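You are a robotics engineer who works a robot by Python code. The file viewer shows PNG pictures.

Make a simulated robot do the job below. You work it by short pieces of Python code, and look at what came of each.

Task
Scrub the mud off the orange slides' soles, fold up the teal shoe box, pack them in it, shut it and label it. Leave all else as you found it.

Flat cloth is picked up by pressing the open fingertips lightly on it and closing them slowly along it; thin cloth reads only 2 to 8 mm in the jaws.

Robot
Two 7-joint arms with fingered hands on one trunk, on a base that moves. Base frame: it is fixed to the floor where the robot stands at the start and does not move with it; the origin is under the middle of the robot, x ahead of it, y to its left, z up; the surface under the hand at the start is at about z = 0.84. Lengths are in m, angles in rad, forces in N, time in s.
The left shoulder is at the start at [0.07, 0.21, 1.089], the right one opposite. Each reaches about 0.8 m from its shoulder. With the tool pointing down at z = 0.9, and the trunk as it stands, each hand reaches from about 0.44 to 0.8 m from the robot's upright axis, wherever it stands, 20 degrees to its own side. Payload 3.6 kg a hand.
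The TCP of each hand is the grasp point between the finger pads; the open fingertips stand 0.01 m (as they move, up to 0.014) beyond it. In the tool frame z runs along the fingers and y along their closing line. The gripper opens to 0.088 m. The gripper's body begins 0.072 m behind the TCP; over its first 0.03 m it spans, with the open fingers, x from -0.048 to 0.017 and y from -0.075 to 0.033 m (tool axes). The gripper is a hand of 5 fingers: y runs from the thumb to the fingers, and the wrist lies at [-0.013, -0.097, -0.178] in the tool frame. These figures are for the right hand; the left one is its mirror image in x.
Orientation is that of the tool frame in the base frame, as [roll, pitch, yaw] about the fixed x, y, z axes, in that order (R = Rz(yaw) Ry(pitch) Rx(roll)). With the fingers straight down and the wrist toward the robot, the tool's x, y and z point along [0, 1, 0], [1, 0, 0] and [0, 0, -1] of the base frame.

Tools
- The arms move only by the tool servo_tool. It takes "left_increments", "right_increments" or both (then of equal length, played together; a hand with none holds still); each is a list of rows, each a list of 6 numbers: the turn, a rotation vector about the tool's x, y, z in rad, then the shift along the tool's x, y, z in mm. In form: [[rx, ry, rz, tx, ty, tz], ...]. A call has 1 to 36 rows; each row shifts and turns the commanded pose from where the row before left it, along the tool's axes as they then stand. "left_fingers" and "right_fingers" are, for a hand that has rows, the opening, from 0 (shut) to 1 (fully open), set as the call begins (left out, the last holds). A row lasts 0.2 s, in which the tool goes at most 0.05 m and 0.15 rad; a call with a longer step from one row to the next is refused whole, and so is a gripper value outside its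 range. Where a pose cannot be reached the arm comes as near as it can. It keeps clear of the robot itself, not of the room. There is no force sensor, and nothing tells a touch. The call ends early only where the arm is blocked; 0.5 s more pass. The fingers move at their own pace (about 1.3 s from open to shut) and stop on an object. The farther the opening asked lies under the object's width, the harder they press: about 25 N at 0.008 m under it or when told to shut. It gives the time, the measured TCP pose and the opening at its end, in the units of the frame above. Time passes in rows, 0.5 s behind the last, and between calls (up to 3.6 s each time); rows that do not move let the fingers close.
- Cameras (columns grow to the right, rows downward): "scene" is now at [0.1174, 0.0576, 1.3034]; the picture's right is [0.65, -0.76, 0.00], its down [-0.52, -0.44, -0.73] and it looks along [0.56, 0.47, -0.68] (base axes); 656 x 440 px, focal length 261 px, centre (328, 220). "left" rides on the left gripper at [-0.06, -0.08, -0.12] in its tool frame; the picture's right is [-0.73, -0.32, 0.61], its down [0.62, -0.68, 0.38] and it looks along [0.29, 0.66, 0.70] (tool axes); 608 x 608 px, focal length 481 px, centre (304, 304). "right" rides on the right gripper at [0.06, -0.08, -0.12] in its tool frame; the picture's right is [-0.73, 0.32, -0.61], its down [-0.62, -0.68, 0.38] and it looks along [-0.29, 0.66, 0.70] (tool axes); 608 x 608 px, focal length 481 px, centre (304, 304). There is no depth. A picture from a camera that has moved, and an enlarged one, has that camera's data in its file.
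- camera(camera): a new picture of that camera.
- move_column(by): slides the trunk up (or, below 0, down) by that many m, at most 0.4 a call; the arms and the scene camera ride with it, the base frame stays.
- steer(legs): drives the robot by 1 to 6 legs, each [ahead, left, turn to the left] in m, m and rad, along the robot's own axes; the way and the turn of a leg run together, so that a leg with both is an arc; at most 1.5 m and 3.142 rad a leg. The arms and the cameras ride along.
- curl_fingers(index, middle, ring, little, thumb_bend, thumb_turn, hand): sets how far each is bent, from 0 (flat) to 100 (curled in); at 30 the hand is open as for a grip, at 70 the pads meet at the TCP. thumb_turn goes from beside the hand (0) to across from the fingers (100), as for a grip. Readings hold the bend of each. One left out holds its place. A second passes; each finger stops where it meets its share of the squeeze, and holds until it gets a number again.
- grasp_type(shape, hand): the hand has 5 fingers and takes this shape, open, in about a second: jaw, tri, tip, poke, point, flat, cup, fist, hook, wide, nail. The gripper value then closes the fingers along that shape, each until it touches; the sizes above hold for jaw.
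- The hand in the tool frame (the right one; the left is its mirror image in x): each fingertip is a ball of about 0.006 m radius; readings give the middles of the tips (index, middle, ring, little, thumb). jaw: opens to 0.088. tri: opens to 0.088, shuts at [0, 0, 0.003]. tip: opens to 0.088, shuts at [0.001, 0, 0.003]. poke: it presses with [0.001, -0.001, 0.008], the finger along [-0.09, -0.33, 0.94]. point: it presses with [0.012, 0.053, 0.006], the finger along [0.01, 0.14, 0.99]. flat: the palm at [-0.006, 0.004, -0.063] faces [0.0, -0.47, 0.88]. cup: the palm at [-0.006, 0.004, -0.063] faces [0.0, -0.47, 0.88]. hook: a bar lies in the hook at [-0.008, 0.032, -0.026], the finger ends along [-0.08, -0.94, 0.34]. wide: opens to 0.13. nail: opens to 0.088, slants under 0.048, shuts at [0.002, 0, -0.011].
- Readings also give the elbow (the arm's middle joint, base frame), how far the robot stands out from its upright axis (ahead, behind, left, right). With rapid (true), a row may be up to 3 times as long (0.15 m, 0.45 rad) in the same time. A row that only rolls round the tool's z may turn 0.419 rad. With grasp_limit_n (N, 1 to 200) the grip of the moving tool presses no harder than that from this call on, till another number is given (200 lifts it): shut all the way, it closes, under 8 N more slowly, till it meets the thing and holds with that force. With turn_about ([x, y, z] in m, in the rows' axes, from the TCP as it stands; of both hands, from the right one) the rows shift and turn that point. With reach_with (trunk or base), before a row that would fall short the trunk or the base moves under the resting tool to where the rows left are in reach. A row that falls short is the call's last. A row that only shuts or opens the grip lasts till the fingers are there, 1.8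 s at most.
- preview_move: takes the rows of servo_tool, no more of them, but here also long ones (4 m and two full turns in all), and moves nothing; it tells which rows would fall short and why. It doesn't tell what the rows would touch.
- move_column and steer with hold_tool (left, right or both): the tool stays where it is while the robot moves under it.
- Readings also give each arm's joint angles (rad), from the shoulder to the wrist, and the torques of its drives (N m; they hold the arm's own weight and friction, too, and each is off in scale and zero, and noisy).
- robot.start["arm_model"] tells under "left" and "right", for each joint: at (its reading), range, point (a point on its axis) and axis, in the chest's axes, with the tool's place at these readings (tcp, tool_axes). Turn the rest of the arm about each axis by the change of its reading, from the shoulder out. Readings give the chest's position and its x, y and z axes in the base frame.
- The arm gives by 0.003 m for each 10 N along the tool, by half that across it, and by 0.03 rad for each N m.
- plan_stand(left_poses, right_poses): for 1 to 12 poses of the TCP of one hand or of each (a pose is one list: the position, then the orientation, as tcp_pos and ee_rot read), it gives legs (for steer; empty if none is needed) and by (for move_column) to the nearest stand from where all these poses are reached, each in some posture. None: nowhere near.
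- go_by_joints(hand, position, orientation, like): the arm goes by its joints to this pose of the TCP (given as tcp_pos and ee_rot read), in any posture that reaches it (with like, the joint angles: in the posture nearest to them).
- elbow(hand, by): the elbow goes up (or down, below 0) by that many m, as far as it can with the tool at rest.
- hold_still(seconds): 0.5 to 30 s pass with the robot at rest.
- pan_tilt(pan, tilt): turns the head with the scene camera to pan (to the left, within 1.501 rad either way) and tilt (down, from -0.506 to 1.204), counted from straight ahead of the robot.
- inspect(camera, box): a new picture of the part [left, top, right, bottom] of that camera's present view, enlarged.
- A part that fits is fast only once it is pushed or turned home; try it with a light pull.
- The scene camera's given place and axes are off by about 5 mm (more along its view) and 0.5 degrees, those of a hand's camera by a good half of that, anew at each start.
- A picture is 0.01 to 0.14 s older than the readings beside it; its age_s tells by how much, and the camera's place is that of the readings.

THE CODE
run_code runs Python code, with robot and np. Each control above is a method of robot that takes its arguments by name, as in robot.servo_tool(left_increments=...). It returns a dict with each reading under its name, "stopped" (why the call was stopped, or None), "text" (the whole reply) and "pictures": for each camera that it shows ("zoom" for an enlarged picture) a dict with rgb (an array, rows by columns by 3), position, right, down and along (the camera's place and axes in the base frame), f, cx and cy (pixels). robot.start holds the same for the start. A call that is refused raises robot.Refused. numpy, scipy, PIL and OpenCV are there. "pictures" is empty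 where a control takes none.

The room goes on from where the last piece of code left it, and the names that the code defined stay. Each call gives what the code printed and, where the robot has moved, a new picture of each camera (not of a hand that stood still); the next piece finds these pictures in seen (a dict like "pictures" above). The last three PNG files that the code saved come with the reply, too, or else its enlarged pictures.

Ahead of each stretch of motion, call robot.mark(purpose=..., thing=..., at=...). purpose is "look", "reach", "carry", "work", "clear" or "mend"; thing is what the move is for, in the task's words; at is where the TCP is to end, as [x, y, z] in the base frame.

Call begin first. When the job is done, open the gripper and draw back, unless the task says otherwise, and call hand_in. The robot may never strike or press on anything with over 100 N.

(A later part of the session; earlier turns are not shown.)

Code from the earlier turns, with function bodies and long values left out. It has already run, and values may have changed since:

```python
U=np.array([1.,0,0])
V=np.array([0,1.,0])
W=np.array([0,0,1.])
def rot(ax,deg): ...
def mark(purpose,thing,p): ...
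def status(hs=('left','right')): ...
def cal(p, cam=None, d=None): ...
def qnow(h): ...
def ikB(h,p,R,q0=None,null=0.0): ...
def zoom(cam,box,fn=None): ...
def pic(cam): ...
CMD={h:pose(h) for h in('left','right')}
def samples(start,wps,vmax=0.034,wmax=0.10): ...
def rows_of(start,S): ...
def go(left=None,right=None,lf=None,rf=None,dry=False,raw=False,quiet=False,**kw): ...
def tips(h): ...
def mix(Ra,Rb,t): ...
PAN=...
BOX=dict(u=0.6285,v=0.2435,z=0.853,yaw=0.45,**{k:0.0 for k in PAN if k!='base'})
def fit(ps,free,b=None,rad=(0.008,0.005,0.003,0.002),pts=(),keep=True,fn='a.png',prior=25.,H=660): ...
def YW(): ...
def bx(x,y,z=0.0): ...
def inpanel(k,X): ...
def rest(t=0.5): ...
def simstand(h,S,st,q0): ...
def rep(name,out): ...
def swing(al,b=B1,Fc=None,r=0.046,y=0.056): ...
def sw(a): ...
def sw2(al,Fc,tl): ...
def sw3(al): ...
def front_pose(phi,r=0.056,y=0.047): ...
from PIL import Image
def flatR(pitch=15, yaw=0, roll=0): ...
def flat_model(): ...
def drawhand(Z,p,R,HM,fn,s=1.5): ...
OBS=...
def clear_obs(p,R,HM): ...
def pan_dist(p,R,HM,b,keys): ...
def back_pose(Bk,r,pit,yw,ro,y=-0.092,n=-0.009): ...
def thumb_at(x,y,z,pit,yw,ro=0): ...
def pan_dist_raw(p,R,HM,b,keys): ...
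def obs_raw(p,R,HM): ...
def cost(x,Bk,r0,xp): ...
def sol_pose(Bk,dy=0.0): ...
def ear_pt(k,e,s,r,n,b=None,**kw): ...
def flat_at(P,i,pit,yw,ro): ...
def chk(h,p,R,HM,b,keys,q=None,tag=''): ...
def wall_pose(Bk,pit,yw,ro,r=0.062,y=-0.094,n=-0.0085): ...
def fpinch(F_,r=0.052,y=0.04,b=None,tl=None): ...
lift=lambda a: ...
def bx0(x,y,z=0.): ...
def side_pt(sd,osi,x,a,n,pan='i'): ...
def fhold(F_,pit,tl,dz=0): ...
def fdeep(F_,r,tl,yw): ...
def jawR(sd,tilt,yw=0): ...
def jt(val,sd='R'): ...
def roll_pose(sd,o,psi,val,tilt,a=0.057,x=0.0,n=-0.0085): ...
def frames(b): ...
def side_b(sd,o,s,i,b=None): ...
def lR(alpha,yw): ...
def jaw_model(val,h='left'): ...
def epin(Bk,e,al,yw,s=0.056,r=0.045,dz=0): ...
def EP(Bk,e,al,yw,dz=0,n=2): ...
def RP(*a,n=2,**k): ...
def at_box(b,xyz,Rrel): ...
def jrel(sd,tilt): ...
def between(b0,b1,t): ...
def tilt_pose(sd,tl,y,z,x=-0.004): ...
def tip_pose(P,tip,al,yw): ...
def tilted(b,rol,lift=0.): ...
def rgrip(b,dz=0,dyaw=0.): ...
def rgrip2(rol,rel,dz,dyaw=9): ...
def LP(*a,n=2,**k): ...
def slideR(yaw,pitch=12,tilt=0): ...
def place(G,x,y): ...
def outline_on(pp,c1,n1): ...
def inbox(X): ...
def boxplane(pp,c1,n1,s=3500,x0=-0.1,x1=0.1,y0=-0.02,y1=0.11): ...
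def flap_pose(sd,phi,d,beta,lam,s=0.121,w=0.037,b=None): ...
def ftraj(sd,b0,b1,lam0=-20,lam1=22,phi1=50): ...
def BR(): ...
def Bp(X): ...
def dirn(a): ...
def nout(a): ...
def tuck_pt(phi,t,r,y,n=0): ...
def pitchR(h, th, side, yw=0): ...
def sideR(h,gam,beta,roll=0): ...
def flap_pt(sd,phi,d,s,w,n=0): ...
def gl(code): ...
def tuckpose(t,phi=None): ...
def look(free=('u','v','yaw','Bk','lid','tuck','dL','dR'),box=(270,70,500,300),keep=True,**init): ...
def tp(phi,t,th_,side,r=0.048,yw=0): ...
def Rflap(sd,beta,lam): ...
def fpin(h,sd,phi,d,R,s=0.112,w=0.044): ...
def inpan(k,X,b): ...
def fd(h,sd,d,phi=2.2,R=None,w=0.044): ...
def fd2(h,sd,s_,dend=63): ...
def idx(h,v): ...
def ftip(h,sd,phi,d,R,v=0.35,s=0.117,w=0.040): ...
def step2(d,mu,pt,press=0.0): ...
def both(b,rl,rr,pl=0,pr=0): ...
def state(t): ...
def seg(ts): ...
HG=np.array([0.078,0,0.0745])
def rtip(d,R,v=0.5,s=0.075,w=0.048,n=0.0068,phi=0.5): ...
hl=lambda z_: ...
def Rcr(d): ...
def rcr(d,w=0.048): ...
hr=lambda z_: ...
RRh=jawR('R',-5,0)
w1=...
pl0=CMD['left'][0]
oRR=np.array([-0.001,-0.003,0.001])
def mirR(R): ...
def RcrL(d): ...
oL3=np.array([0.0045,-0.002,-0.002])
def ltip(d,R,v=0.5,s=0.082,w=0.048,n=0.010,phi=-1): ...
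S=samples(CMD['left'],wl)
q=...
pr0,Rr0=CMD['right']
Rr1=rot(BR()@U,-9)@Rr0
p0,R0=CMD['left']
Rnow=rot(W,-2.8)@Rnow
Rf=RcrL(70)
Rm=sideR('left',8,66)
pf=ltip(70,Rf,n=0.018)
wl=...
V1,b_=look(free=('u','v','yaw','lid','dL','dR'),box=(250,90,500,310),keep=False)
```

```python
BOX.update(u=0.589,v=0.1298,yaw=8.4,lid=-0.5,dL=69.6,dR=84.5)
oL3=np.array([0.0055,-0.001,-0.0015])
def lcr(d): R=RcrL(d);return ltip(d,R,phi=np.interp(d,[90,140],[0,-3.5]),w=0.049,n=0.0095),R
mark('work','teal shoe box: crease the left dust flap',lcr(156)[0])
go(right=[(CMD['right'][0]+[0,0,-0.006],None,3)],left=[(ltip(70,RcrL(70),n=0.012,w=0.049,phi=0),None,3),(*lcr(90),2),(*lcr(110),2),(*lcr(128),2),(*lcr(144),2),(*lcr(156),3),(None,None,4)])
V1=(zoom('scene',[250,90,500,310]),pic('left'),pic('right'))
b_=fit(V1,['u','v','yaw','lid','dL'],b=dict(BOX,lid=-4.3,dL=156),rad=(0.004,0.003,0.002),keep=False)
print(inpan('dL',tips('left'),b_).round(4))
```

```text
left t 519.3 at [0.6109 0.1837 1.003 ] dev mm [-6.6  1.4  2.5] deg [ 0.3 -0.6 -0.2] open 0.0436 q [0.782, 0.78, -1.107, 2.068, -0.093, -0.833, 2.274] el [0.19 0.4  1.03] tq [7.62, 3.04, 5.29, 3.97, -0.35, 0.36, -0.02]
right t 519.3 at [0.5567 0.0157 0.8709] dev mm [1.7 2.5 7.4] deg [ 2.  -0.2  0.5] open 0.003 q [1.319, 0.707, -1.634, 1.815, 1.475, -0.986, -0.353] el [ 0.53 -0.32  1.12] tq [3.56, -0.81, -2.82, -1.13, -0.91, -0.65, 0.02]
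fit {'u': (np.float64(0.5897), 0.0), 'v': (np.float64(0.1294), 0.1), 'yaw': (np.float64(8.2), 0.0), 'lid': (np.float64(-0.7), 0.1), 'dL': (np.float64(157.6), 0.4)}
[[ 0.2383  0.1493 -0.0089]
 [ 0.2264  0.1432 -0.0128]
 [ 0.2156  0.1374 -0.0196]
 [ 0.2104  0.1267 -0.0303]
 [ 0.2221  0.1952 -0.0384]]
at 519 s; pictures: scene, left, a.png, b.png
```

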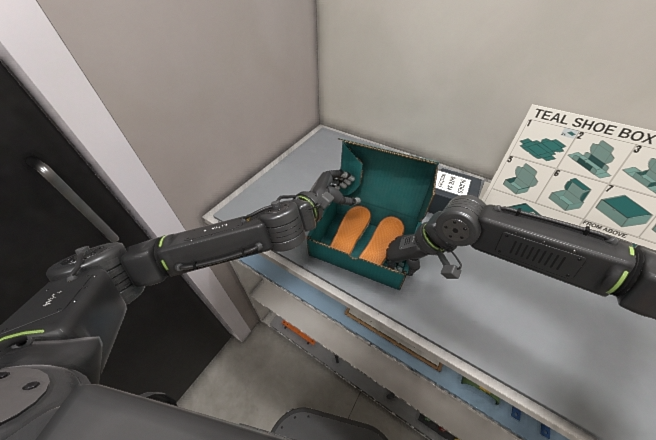

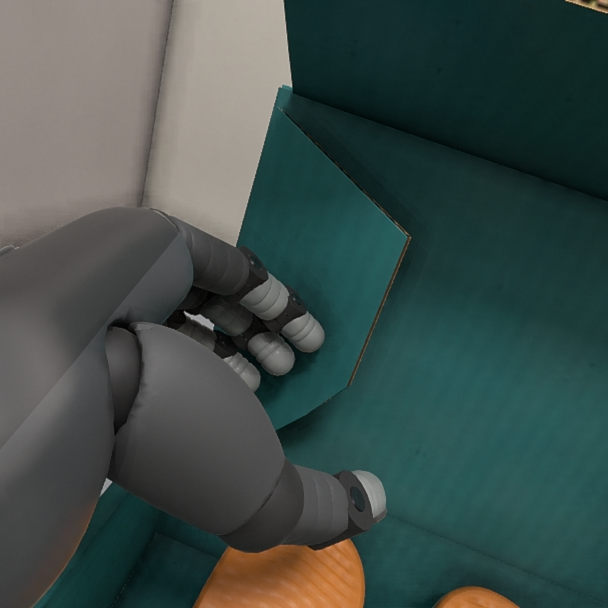

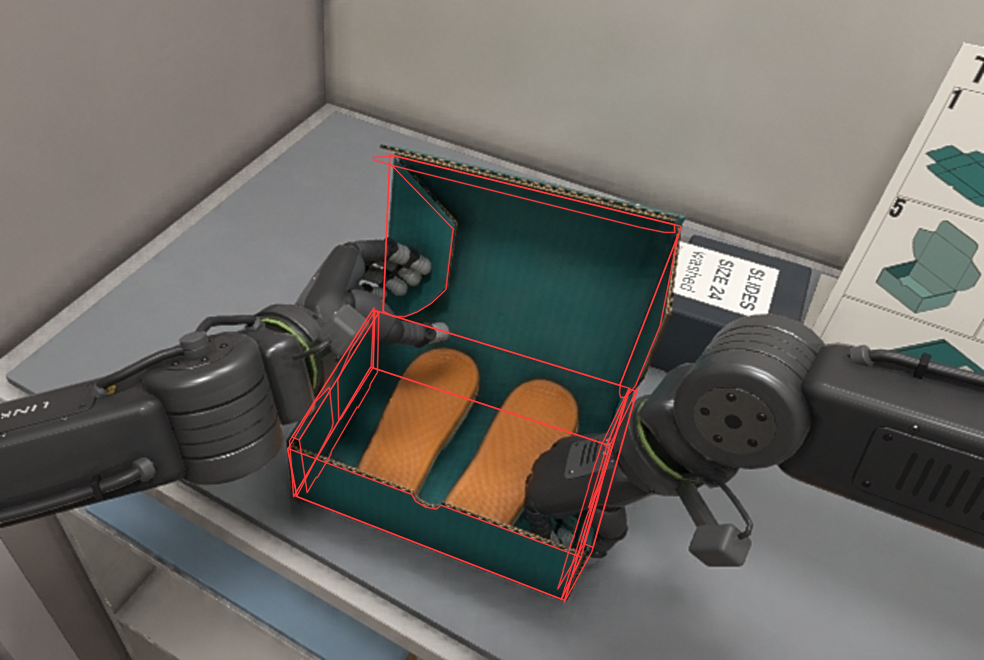

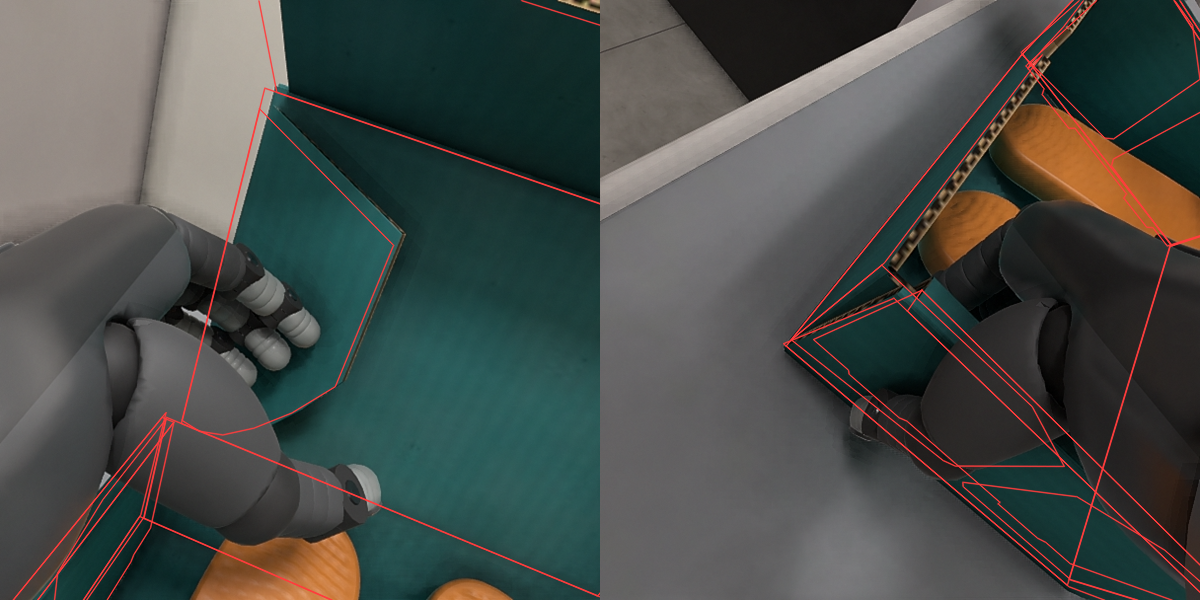

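```python
BOX.update(u=0.5895,v=0.1295,yaw=8.3,lid=-0.5,dL=88,dR=84.5,tuck=62)
VL=0.65
def thumb(v): return np.array([0,-0.007-0.043*v,0.002])
oL4=np.array([0.005,-0.0015,-0.002])
def tpose(phi,t,th_,side,r=0.048,n=0.0078,y=0.0,v=VL):
    R=pitchR('left',th_,side);return Bp(tuck_pt(phi,t,r,y,n))-R@thumb(v)+oL4,R
ML=jaw_model(VL,'left')
def rep_l(phi,t,th_,side,q,**kw):
    p,R=tpose(phi,t,th_,side,**kw);bb=dict(BOX,lid=phi-0.5,tuck=t);q,e,J=ikB('left',p,R,q);p_=p-oL4
    f_=pan_dist(p_,R,ML[:29],bb,['lid','tuck']);t_=pan_dist(p_,R,ML[30:],bb,['lid','tuck','F']);t0=pan_dist(p_,R,ML[29:30],bb,['F'])
    print((phi,t,th_,side),round(e,4),q.round(2),J[3].round(2),'fing',f_,'shaft',t_,'tip',t0);return q
q=qnow('left')
for a in [(0,62,32,30),(15,63,30,28),(30,64,28,24),(45,65,26,20),(54,66,25,18),(55,85,24,16),(55,106,22,15),(62,106,29,15),(68,106,35,15)]: q=rep_l(*a,q)
q=qnow('right');MR=jaw_model(0.8,'right')
for tl,pt in ((10,0),(20,0),(20,8),(30,5)):
    R=rot(BR()@V,pt)@jawR('R',tl,0)
    for X in ([0.115,-0.165,0.10],[0.115,-0.02,0.09],[0.093,0,0.05]):
        q=chk('right',Bp(X),R,MR,dict(BOX,lid=55 if X[0]<0.1 else 0),['lid','Bk','dR'],q,tag=str((tl,pt,X)))
```

```text
(0, 62, 32, 30) 0.0001 [ 1.5   0.71 -1.43  1.88  0.59 -0.65  1.46] [0.27 0.41 1.17] fing {'lid': (0.055, 10), 'tuck': (0.035, 22)} shaft {'lid': (0.053, 0), 'tuck': (0.003, 0), 'F': (0.218, 0)} tip {'F': (0.215, 0)}
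(15, 63, 30, 28) 0.0 [ 1.47  0.78 -1.43  2.08  0.54 -0.79  1.53] [0.25 0.42 1.17] fing {'lid': (0.04, 10), 'tuck': (0.04, 10)} shaft {'lid': (0.052, 0), 'tuck': (0.007, 0), 'F': (0.182, 0)} tip {'F': (0.177, 0)}
(30, 64, 28, 24) 0.0 [ 1.42  0.82 -1.45  2.23  0.45 -0.94  1.58] [0.24 0.43 1.16] fing {'lid': (0.026, 10), 'tuck': (0.026, 10)} shaft {'lid': (0.051, 0), 'tuck': (0.01, 0), 'F': (0.144, 0)} tip {'F': (0.136, 0)}
(45, 65, 26, 20) 0.0 [ 1.36  0.83 -1.5   2.34  0.35 -1.07  1.62] [0.23 0.43 1.14] fing {'lid': (0.015, 10), 'tuck': (0.015, 10)} shaft {'lid': (0.048, 0), 'tuck': (0.013, 0), 'F': (0.104, 0)} tip {'F': (0.093, 0)}
(54, 66, 25, 18) 0.0 [ 1.31  0.82 -1.54  2.36  0.27 -1.12  1.64] [0.23 0.42 1.13] fing {'lid': (0.009, 10), 'tuck': (0.012, 5)} shaft {'lid': (0.045, 0), 'tuck': (0.014, 0), 'F': (0.079, 0)} tip {'F': (0.067, 0)}
(55, 85, 24, 16) 0.0 [ 1.29  0.79 -1.57  2.32  0.25 -1.13  1.63] [0.24 0.42 1.12] fing {'lid': (0.002, 10), 'tuck': (0.018, 0)} shaft {'lid': (0.04, 2), 'tuck': (0.013, 0), 'F': (0.061, 0)} tip {'F': (0.05, 0)}
(55, 106, 22, 15) 0.0 [ 1.3   0.75 -1.58  2.25  0.29 -1.11  1.6 ] [0.25 0.41 1.12] fing {'lid': (-0.001, 10), 'tuck': (0.009, 19)} shaft {'lid': (0.024, 2), 'tuck': (0.011, 0), 'F': (0.051, 0)} tip {'F': (0.042, 0)}
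(62, 106, 29, 15) 0.0 [ 1.19  0.77 -1.61  2.28  0.01 -1.11  1.67] [0.24 0.41 1.1 ] fing {'lid': (-0.001, 10), 'tuck': (0.01, 19)} shaft {'lid': (0.024, 2), 'tuck': (0.011, 0), 'F': (0.031, 0)} tip {'F': (0.023, 0)}
(68, 106, 35, 15) 0.0 [ 1.1   0.78 -1.63  2.27 -0.22 -1.1   1.73] [0.23 0.41 1.08] fing {'lid': (-0.001, 10), 'tuck': (0.01, 19)} shaft {'lid': (0.024, 2), 'tuck': (0.011, 0), 'F': (0.014, 0)} tip {'F': (0.01, 0)}
(10, 0, [0.115, -0.165, 0.1]) 0.0 [ 1.31  0.7  -1.35  1.14  2.09 -1.11 -1.14] el [ 0.53 -0.32  1.13] {} {}
(10, 0, [0.115, -0.02, 0.09]) 0.0 [ 1.34  0.33 -1.4   0.91  2.02 -0.99 -1.03] el [ 0.54 -0.21  1.12] {} {'lid': (0.017, 33), 'dR': (0.005, 37)}
(10, 0, [0.093, 0, 0.05]) 0.0001 [ 1.28  0.32 -1.43  0.97  1.98 -0.89 -1.  ] el [ 0.53 -0.21  1.1 ] {} {'lid': (0.002, 32), 'Bk': (0.001, 1)}
(20, 0, [0.115, -0.165, 0.1]) 0.0 [ 1.21  0.72 -1.23  1.11  2.22 -1.09 -1.28] el [ 0.52 -0.33  1.11] {} {}
(20, 0, [0.115, -0.02, 0.09]) 0.0 [ 1.25  0.38 -1.3   0.94  2.13 -0.94 -1.17] el [ 0.53 -0.23  1.1 ] {} {'lid': (0.017, 33)}
(20, 0, [0.093, 0, 0.05]) 0.0001 [ 1.18  0.37 -1.33  0.99  2.11 -0.84 -1.17] el [ 0.53 -0.22  1.08] {'mat': 0.028} {'lid': (-0.002, 32), 'Bk': (-0.002, 32), 'dR': (0.016, 37)}
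(20, 8, [0.115, -0.165, 0.1]) 0.0001 [ 1.23  0.65 -1.24  0.96  2.27 -1.22 -1.24] el [ 0.53 -0.31  1.11] {} {}
(20, 8, [0.115, -0.02, 0.09]) 0.0001 [ 1.27  0.3  -1.29  0.75  2.2  -1.08 -1.17] el [ 0.53 -0.2   1.11] {} {}
(20, 8, [0.093, 0, 0.05]) 0.0001 [ 1.2   0.29 -1.31  0.82  2.18 -0.98 -1.17] el [ 0.52 -0.2   1.08] {'mat': 0.028} {'lid': (0.002, 32), 'Bk': (0.002, 32)}
(30, 5, [0.115, -0.165, 0.1]) 0.0 [ 1.12  0.68 -1.13  0.98  2.37 -1.17 -1.38] el [ 0.52 -0.32  1.09] {} {}
(30, 5, [0.115, -0.02, 0.09]) 0.0001 [ 1.17  0.36 -1.19  0.84  2.29 -1.   -1.31] el [ 0.53 -0.22  1.08] {} {}
(30, 5, [0.093, 0, 0.05]) 0.0001 [ 1.09  0.34 -1.21  0.89  2.28 -0.91 -1.34] el [ 0.52 -0.22  1.06] {'mat': 0.022} {'lid': (0.0, 33), 'Bk': (-0.0, 32)}
at 519 s; pictures: none, as the robot has not moved
```

```python
rest(2.0)
p0,R0=CMD['left']
w0=[(ltip(128,RcrL(140),s=0.085,w=0.052,n=0.01,phi=-2),RcrL(140),3),(ltip(90,RcrL(120),s=0.09,w=0.058,n=0.026,phi=-1),RcrL(120),4)]
mark('clear','teal shoe box: left dust flap',w0[-1][0])
go(left=w0)
V1,b_=look(free=('u','v','yaw','lid','dL','dR'),box=(250,90,500,310),keep=False,dL=89,lid=-1.3)
print(inpan('dL',tips('left'),b_).round(4))
za=zoom('left',[230,360,350,480]);Image.fromarray(za['rgb']).save('c.png');print(inbox(cal(za)['position']))
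```

```text
left t 523.5 at [0.5666 0.2466 1.0098] dev mm [-8.   0.9  2.2] deg [ 0.1 -0.5  0.2] open 0.0448 q [0.782, 1.077, -1.087, 2.142, 0.035, -0.585, 2.25] el [0.13 0.44 1.08] tq [6.76, 5.31, 5.24, 3.24, -0.23, 0.3, -0.02]
fit {'u': (np.float64(0.5895), 0.1), 'v': (np.float64(0.1292), 0.1), 'yaw': (np.float64(8.1), 0.0), 'lid': (np.float64(-1.5), 0.0), 'dL': (np.float64(89.2), 0.2), 'dR': (np.float64(85.0), 0.2)}
[[ 0.2441  0.163  -0.0258]
 [ 0.2329  0.1649 -0.0336]
 [ 0.2224  0.1684 -0.0423]
 [ 0.2179  0.1732 -0.0568]
 [ 0.2266  0.2107  0.0016]]
[-0.1279  0.1272  0.2476]
at 523 s; pictures: scene, left, a.png, b.png, c.png
```

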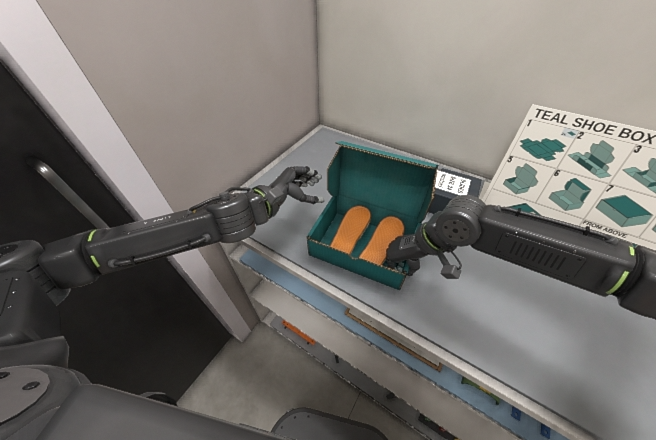

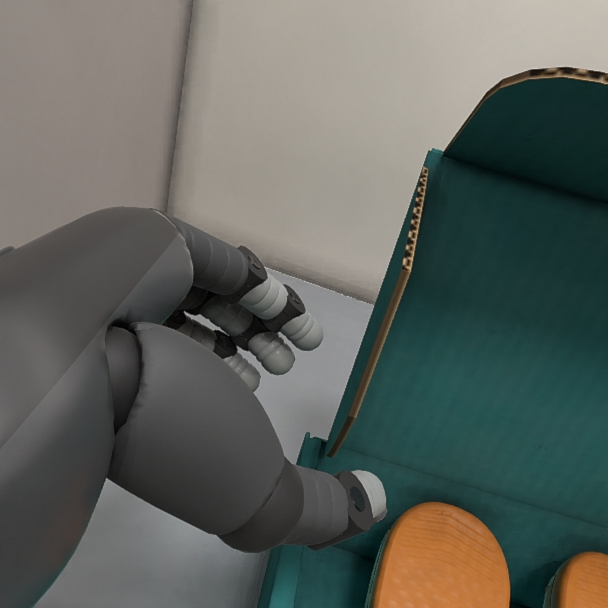

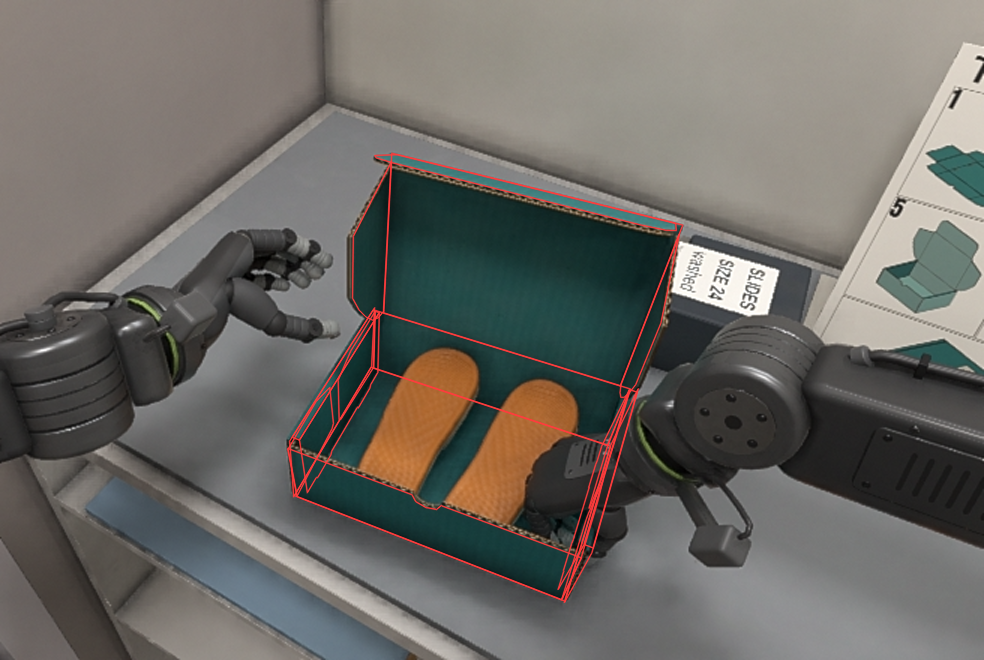

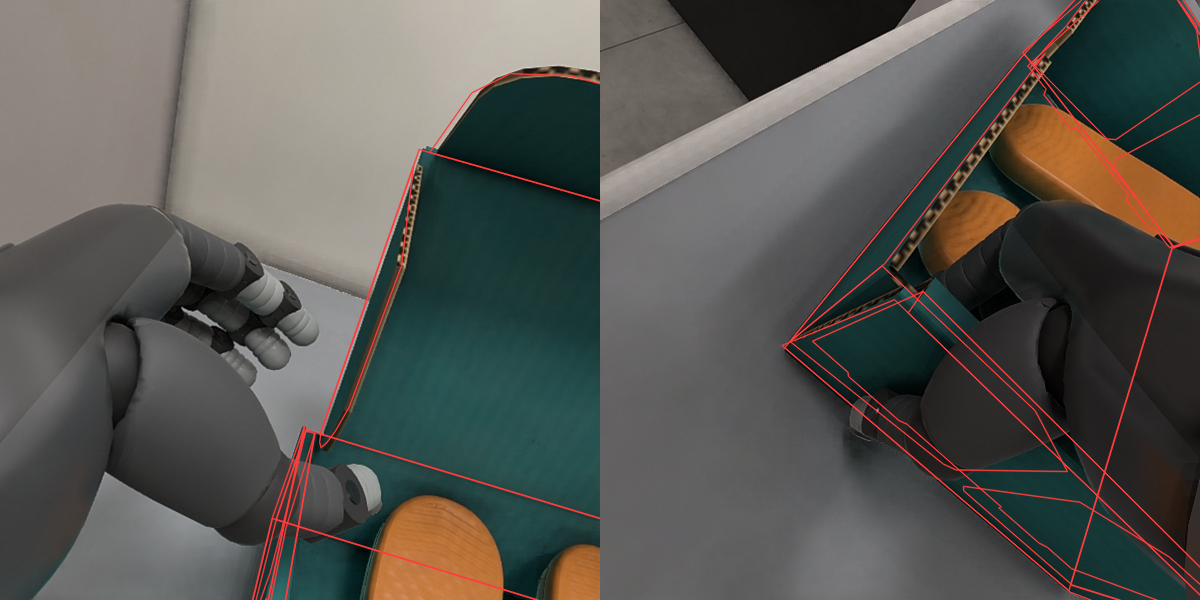

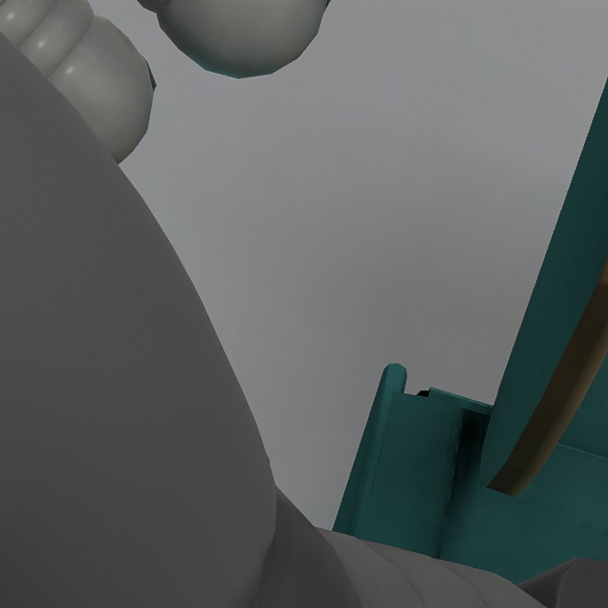

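```python
import inspect as _i
status()
print(BOX)
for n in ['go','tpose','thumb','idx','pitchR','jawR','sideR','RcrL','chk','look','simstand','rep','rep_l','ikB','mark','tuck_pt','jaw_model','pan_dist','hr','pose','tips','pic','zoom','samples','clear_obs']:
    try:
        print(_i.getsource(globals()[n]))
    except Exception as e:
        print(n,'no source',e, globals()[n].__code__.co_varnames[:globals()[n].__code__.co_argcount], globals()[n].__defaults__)
p=robot.camera(camera='scene')
from PIL import Image
Image.fromarray(p['pictures']['scene']['rgb']).resize((1312,880),Image.LANCZOS).save('a.png')
```

```text
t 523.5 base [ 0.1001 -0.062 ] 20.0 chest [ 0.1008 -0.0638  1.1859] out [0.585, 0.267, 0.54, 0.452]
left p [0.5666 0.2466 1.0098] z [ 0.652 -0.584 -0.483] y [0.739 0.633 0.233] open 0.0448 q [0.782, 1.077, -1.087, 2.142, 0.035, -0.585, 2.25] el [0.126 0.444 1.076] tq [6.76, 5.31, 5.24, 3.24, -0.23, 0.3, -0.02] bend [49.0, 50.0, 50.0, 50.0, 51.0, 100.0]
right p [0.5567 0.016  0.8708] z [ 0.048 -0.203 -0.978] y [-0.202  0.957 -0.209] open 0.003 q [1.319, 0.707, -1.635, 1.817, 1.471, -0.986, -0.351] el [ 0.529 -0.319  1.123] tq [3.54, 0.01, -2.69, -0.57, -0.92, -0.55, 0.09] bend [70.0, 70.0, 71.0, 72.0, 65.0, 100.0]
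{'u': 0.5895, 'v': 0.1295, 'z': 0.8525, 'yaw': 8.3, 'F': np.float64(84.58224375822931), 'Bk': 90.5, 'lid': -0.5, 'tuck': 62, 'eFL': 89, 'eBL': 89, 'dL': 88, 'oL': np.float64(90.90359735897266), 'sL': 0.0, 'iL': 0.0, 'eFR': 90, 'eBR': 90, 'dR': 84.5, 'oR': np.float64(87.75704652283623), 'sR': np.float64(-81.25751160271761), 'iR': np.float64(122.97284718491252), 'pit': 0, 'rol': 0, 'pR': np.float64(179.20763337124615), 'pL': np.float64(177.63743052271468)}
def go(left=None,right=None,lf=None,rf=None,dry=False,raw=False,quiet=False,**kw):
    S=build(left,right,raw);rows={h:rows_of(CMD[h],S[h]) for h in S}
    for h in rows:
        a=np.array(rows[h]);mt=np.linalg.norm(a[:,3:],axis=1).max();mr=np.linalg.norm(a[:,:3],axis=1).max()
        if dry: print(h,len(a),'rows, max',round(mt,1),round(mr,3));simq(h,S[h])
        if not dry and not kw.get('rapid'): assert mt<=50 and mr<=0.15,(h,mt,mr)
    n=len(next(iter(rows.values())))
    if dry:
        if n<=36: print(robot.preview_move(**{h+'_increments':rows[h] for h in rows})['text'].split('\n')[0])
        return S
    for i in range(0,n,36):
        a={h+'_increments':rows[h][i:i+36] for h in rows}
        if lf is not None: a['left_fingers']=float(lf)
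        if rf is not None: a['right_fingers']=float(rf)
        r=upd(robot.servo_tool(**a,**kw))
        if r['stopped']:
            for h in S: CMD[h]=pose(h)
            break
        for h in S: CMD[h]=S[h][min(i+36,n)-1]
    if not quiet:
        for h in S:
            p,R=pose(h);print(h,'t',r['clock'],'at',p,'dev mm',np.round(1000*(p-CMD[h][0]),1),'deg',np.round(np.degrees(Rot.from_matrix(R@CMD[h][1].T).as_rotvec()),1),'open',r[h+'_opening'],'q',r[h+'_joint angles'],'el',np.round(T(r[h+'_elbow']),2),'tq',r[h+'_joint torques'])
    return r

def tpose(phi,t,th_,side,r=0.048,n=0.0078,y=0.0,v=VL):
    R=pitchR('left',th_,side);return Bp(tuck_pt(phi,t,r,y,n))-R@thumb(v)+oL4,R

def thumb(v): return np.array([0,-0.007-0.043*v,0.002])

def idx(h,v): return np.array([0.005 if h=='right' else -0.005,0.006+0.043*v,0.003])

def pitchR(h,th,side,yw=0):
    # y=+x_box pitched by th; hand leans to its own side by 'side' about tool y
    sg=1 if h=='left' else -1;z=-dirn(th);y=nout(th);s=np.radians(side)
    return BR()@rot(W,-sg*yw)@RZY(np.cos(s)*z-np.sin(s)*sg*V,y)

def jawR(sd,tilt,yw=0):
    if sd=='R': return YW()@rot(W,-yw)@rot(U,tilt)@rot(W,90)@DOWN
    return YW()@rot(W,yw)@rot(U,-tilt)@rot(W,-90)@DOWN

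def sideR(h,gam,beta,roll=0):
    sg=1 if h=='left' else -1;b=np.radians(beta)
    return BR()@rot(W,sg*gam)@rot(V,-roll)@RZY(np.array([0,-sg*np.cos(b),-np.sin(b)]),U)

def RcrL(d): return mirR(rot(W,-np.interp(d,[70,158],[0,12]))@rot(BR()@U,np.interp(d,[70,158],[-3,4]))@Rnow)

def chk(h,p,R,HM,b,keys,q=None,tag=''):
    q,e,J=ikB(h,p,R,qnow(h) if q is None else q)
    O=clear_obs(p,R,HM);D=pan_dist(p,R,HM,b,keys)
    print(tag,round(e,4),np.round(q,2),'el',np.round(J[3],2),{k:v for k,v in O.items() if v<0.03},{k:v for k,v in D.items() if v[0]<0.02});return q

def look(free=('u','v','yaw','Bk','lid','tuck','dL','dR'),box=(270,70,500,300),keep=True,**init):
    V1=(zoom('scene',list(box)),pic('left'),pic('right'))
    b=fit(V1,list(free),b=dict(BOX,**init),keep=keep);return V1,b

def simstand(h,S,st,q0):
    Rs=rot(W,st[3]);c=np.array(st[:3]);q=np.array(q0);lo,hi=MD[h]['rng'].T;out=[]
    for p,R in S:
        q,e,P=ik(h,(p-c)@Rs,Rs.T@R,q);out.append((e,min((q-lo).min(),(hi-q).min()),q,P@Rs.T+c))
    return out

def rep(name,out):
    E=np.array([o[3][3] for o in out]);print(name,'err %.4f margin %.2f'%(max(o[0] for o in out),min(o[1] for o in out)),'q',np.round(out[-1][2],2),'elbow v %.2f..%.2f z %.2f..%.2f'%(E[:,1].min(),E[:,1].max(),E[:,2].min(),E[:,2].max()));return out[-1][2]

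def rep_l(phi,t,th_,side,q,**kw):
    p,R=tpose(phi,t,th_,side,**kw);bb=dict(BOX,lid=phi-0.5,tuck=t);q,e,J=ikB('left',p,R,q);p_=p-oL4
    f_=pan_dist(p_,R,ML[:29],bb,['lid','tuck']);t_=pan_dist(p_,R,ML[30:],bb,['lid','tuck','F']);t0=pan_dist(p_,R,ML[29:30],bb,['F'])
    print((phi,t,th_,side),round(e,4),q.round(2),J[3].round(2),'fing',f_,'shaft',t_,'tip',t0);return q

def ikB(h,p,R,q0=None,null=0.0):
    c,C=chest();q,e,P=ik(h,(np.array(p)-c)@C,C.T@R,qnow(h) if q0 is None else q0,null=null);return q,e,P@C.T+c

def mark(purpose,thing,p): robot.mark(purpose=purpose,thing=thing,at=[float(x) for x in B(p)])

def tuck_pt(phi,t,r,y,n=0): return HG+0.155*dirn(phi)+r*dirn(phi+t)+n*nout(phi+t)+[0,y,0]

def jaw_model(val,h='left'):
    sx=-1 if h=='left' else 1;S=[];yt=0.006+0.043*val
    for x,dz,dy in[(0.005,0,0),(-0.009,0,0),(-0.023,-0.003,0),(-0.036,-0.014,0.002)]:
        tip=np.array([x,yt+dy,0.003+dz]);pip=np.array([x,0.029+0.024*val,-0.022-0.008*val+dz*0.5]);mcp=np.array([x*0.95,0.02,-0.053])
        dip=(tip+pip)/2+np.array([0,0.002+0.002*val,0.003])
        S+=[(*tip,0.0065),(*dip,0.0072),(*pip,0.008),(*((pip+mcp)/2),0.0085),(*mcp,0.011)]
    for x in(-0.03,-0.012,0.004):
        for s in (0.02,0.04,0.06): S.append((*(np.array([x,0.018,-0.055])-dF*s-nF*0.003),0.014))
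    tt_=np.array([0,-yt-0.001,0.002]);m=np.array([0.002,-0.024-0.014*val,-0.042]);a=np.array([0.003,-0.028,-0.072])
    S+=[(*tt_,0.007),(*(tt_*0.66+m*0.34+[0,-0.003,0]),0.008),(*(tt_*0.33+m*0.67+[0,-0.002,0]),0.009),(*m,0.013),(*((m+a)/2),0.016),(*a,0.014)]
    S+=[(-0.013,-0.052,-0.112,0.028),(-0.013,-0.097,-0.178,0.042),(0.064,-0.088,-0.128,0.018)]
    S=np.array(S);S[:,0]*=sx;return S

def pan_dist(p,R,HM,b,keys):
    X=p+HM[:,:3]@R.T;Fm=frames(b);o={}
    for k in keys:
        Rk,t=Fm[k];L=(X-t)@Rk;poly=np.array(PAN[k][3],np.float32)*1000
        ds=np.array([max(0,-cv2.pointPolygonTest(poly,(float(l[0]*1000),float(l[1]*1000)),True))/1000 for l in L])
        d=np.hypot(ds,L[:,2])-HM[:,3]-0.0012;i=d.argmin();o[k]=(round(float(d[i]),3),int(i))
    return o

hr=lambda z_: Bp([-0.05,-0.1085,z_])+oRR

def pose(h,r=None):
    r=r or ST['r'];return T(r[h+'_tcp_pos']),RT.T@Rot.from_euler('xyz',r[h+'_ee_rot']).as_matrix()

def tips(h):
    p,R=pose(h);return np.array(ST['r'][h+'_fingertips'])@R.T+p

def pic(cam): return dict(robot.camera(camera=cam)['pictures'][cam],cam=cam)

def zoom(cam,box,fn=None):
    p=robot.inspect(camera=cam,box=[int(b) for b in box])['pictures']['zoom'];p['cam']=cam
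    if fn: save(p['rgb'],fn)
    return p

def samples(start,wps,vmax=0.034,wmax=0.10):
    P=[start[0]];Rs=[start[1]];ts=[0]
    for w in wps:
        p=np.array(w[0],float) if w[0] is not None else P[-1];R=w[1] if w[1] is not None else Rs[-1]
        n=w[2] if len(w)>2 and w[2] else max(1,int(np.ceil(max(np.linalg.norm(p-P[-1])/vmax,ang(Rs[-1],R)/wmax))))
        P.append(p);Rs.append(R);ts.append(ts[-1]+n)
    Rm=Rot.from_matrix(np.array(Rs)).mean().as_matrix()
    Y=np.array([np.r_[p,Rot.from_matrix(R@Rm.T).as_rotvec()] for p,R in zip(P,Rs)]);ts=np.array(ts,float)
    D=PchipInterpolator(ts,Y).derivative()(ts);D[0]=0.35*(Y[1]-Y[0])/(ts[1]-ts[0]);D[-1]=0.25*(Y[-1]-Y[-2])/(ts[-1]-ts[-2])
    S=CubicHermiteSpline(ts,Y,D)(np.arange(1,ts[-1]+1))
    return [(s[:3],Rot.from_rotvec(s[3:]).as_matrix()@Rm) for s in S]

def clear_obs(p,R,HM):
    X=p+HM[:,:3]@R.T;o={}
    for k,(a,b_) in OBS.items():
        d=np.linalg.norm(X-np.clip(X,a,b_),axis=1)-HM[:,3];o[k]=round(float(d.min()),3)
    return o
at 523 s; pictures: a.png
```

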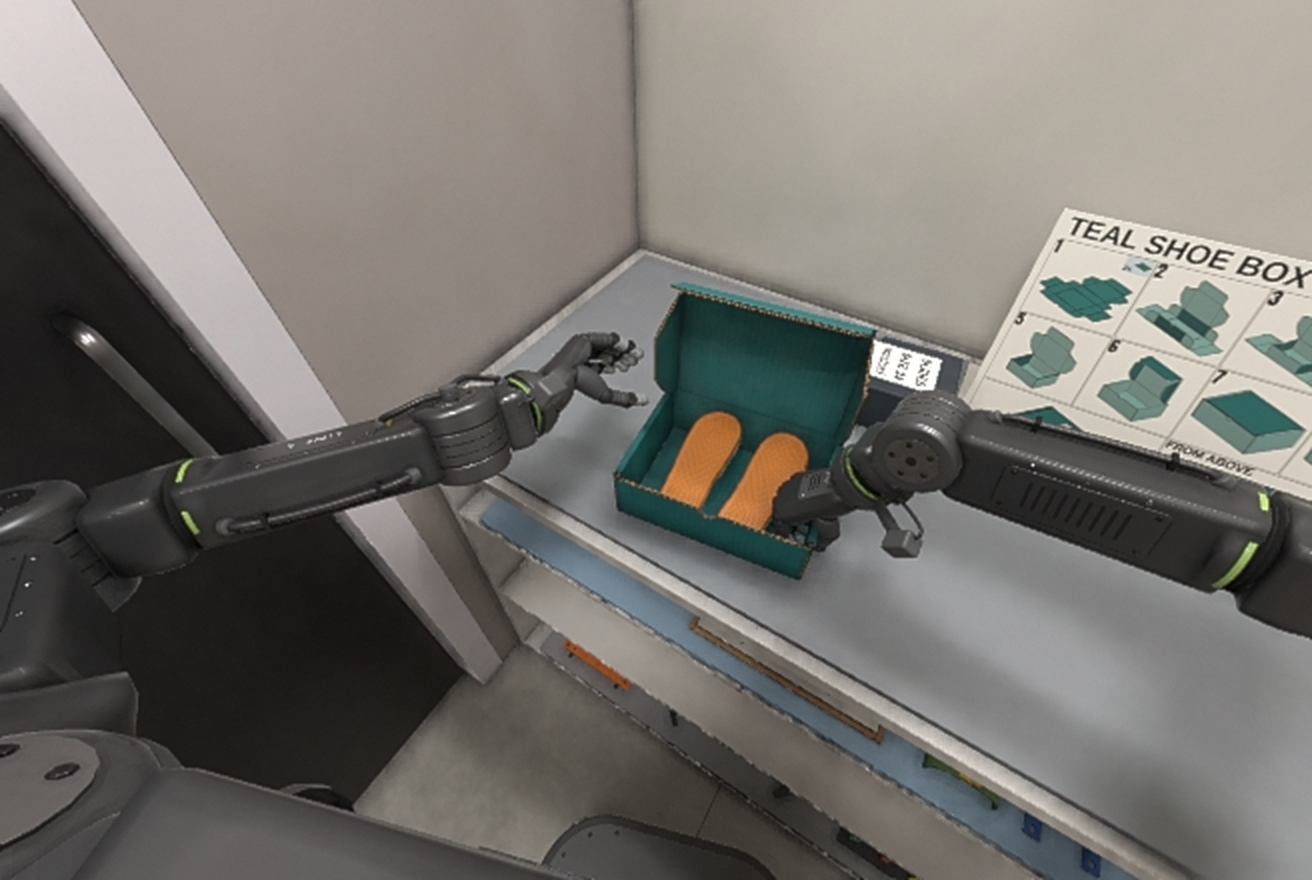

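```python
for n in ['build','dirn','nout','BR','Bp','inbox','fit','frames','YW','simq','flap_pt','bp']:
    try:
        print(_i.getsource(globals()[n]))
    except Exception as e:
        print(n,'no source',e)
print(OBS, VL, oL4, oRR, HG)
for k,v in PAN.items(): print(k,v)
V1,b_=look(free=('u','v','yaw','lid','tuck','dL','dR','F'),box=(250,90,500,310),keep=False)
print(b_)
```

```text
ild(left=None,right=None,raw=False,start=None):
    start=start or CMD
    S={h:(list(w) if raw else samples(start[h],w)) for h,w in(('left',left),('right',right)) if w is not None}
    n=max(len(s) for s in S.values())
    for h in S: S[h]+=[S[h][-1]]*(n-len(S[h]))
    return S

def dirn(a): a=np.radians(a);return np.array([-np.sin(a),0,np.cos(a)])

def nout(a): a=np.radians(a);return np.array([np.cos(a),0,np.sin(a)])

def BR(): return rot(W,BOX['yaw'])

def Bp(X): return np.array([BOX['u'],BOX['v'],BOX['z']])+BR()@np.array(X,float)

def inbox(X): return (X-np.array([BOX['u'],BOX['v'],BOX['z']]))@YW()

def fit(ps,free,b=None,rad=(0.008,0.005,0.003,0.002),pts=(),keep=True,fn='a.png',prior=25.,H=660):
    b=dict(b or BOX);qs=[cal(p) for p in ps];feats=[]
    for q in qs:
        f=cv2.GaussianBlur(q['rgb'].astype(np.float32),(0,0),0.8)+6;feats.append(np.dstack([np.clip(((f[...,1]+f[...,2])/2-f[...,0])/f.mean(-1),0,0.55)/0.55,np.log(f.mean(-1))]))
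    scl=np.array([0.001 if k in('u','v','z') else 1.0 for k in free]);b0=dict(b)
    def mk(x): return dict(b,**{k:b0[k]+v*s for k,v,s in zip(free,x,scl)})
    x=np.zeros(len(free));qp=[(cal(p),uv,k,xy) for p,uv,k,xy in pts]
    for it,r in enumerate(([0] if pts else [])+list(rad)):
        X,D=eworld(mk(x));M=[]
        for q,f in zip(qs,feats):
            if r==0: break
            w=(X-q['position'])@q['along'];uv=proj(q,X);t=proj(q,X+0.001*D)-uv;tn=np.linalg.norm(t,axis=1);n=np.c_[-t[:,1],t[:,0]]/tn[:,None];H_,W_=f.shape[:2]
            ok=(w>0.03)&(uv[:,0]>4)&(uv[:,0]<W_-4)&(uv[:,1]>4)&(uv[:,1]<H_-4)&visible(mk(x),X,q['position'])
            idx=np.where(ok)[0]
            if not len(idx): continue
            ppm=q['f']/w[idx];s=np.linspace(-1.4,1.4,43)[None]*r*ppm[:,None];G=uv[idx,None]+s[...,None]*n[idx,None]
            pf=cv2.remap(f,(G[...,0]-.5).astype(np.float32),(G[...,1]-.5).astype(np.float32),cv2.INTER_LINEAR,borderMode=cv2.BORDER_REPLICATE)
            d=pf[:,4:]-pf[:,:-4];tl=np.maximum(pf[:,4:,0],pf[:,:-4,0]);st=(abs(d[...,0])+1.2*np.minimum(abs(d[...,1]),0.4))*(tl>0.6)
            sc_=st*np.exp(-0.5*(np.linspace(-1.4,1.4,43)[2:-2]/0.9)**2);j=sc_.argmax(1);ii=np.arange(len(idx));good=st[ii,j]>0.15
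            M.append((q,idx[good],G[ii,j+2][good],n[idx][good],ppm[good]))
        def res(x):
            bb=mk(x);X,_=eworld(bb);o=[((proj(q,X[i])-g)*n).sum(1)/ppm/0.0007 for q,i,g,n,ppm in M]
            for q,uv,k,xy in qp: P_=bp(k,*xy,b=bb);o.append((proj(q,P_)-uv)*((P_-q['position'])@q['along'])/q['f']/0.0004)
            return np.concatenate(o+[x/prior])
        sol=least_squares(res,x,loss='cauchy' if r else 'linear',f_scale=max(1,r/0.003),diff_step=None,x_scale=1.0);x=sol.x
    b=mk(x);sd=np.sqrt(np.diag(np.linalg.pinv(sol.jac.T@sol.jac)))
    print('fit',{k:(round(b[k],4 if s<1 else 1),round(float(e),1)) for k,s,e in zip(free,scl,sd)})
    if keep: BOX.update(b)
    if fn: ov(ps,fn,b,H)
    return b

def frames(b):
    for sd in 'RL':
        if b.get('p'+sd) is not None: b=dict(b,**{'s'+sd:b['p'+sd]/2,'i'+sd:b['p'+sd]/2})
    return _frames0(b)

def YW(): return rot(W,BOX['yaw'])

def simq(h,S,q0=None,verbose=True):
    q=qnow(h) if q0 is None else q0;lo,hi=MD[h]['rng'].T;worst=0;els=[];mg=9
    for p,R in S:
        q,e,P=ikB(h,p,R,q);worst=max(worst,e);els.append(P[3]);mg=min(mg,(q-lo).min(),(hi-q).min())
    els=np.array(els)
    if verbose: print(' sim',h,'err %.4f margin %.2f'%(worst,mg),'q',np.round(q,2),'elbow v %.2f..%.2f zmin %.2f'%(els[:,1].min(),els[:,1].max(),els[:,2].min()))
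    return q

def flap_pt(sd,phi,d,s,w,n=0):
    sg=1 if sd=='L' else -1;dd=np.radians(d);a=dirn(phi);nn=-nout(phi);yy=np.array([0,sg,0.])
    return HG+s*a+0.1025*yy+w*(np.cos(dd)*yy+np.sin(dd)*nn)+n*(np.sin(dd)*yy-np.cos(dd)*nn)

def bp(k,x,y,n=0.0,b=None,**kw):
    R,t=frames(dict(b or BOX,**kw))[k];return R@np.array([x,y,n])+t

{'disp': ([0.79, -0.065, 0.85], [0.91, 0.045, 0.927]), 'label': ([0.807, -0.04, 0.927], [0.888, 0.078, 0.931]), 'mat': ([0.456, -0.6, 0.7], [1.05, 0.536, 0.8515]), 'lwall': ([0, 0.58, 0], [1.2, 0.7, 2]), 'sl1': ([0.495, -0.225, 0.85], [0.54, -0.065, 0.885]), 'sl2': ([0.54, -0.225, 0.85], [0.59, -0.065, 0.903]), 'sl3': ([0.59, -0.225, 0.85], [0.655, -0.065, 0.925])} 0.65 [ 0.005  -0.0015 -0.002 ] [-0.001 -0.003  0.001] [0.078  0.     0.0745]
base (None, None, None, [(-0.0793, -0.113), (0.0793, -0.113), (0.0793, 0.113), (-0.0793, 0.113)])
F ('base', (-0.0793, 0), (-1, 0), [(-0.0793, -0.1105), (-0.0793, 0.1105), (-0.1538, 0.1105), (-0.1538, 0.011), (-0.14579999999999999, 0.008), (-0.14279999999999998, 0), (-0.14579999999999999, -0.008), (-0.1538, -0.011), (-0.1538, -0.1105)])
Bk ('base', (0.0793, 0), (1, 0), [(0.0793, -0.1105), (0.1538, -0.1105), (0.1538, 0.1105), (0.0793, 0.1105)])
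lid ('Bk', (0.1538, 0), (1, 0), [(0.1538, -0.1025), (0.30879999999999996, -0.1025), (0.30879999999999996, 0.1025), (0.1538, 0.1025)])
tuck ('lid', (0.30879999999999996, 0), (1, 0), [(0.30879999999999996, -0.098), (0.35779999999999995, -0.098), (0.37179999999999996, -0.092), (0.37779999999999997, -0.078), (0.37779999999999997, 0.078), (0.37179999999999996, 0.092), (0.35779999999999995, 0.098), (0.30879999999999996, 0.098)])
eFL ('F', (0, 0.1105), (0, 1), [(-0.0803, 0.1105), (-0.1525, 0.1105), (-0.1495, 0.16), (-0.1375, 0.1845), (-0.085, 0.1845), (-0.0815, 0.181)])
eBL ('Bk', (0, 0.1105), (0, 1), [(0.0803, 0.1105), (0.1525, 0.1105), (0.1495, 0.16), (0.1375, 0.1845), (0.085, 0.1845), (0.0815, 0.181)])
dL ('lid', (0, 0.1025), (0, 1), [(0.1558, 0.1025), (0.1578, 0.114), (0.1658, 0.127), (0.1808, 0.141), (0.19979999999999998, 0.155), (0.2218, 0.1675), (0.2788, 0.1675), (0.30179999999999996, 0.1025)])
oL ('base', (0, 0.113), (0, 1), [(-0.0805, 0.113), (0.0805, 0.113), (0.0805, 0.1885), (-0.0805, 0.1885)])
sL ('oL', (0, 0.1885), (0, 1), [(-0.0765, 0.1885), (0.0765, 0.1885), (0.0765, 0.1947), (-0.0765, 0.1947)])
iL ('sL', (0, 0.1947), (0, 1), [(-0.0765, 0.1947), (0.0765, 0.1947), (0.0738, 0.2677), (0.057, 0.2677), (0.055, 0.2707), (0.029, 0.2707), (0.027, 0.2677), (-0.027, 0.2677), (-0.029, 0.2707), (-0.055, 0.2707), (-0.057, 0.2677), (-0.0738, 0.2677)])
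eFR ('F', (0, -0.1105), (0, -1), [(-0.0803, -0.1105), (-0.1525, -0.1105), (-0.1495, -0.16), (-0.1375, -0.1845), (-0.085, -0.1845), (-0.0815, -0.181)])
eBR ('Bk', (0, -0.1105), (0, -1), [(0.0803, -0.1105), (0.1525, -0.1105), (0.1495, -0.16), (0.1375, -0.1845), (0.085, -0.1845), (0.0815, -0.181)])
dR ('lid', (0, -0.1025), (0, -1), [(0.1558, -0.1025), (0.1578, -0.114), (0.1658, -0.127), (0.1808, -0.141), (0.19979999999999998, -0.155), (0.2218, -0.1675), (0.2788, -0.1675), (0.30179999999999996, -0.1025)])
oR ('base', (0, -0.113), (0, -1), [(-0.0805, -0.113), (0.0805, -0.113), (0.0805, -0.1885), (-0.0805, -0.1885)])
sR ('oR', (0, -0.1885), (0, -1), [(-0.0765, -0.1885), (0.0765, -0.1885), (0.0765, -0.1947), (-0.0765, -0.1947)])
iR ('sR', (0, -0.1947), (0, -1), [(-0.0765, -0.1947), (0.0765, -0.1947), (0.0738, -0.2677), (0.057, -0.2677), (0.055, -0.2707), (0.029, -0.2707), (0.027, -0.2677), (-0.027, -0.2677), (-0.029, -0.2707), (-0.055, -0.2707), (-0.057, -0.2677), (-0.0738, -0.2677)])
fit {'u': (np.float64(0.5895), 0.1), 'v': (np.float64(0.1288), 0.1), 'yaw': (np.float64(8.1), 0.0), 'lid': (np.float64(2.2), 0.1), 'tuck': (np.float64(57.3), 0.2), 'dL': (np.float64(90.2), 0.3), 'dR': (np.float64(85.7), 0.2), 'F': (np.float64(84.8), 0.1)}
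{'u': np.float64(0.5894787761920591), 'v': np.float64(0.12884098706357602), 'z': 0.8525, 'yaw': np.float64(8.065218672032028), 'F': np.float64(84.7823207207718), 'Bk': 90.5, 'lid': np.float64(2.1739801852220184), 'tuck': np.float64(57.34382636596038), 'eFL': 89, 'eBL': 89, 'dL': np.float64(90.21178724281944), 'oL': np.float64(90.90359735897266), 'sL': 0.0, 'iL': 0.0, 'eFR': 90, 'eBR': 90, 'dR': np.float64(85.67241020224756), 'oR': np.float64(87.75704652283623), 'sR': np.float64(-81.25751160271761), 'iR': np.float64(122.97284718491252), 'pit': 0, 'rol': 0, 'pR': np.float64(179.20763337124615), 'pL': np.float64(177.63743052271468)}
at 523 s; pictures: a.png, b.png
```

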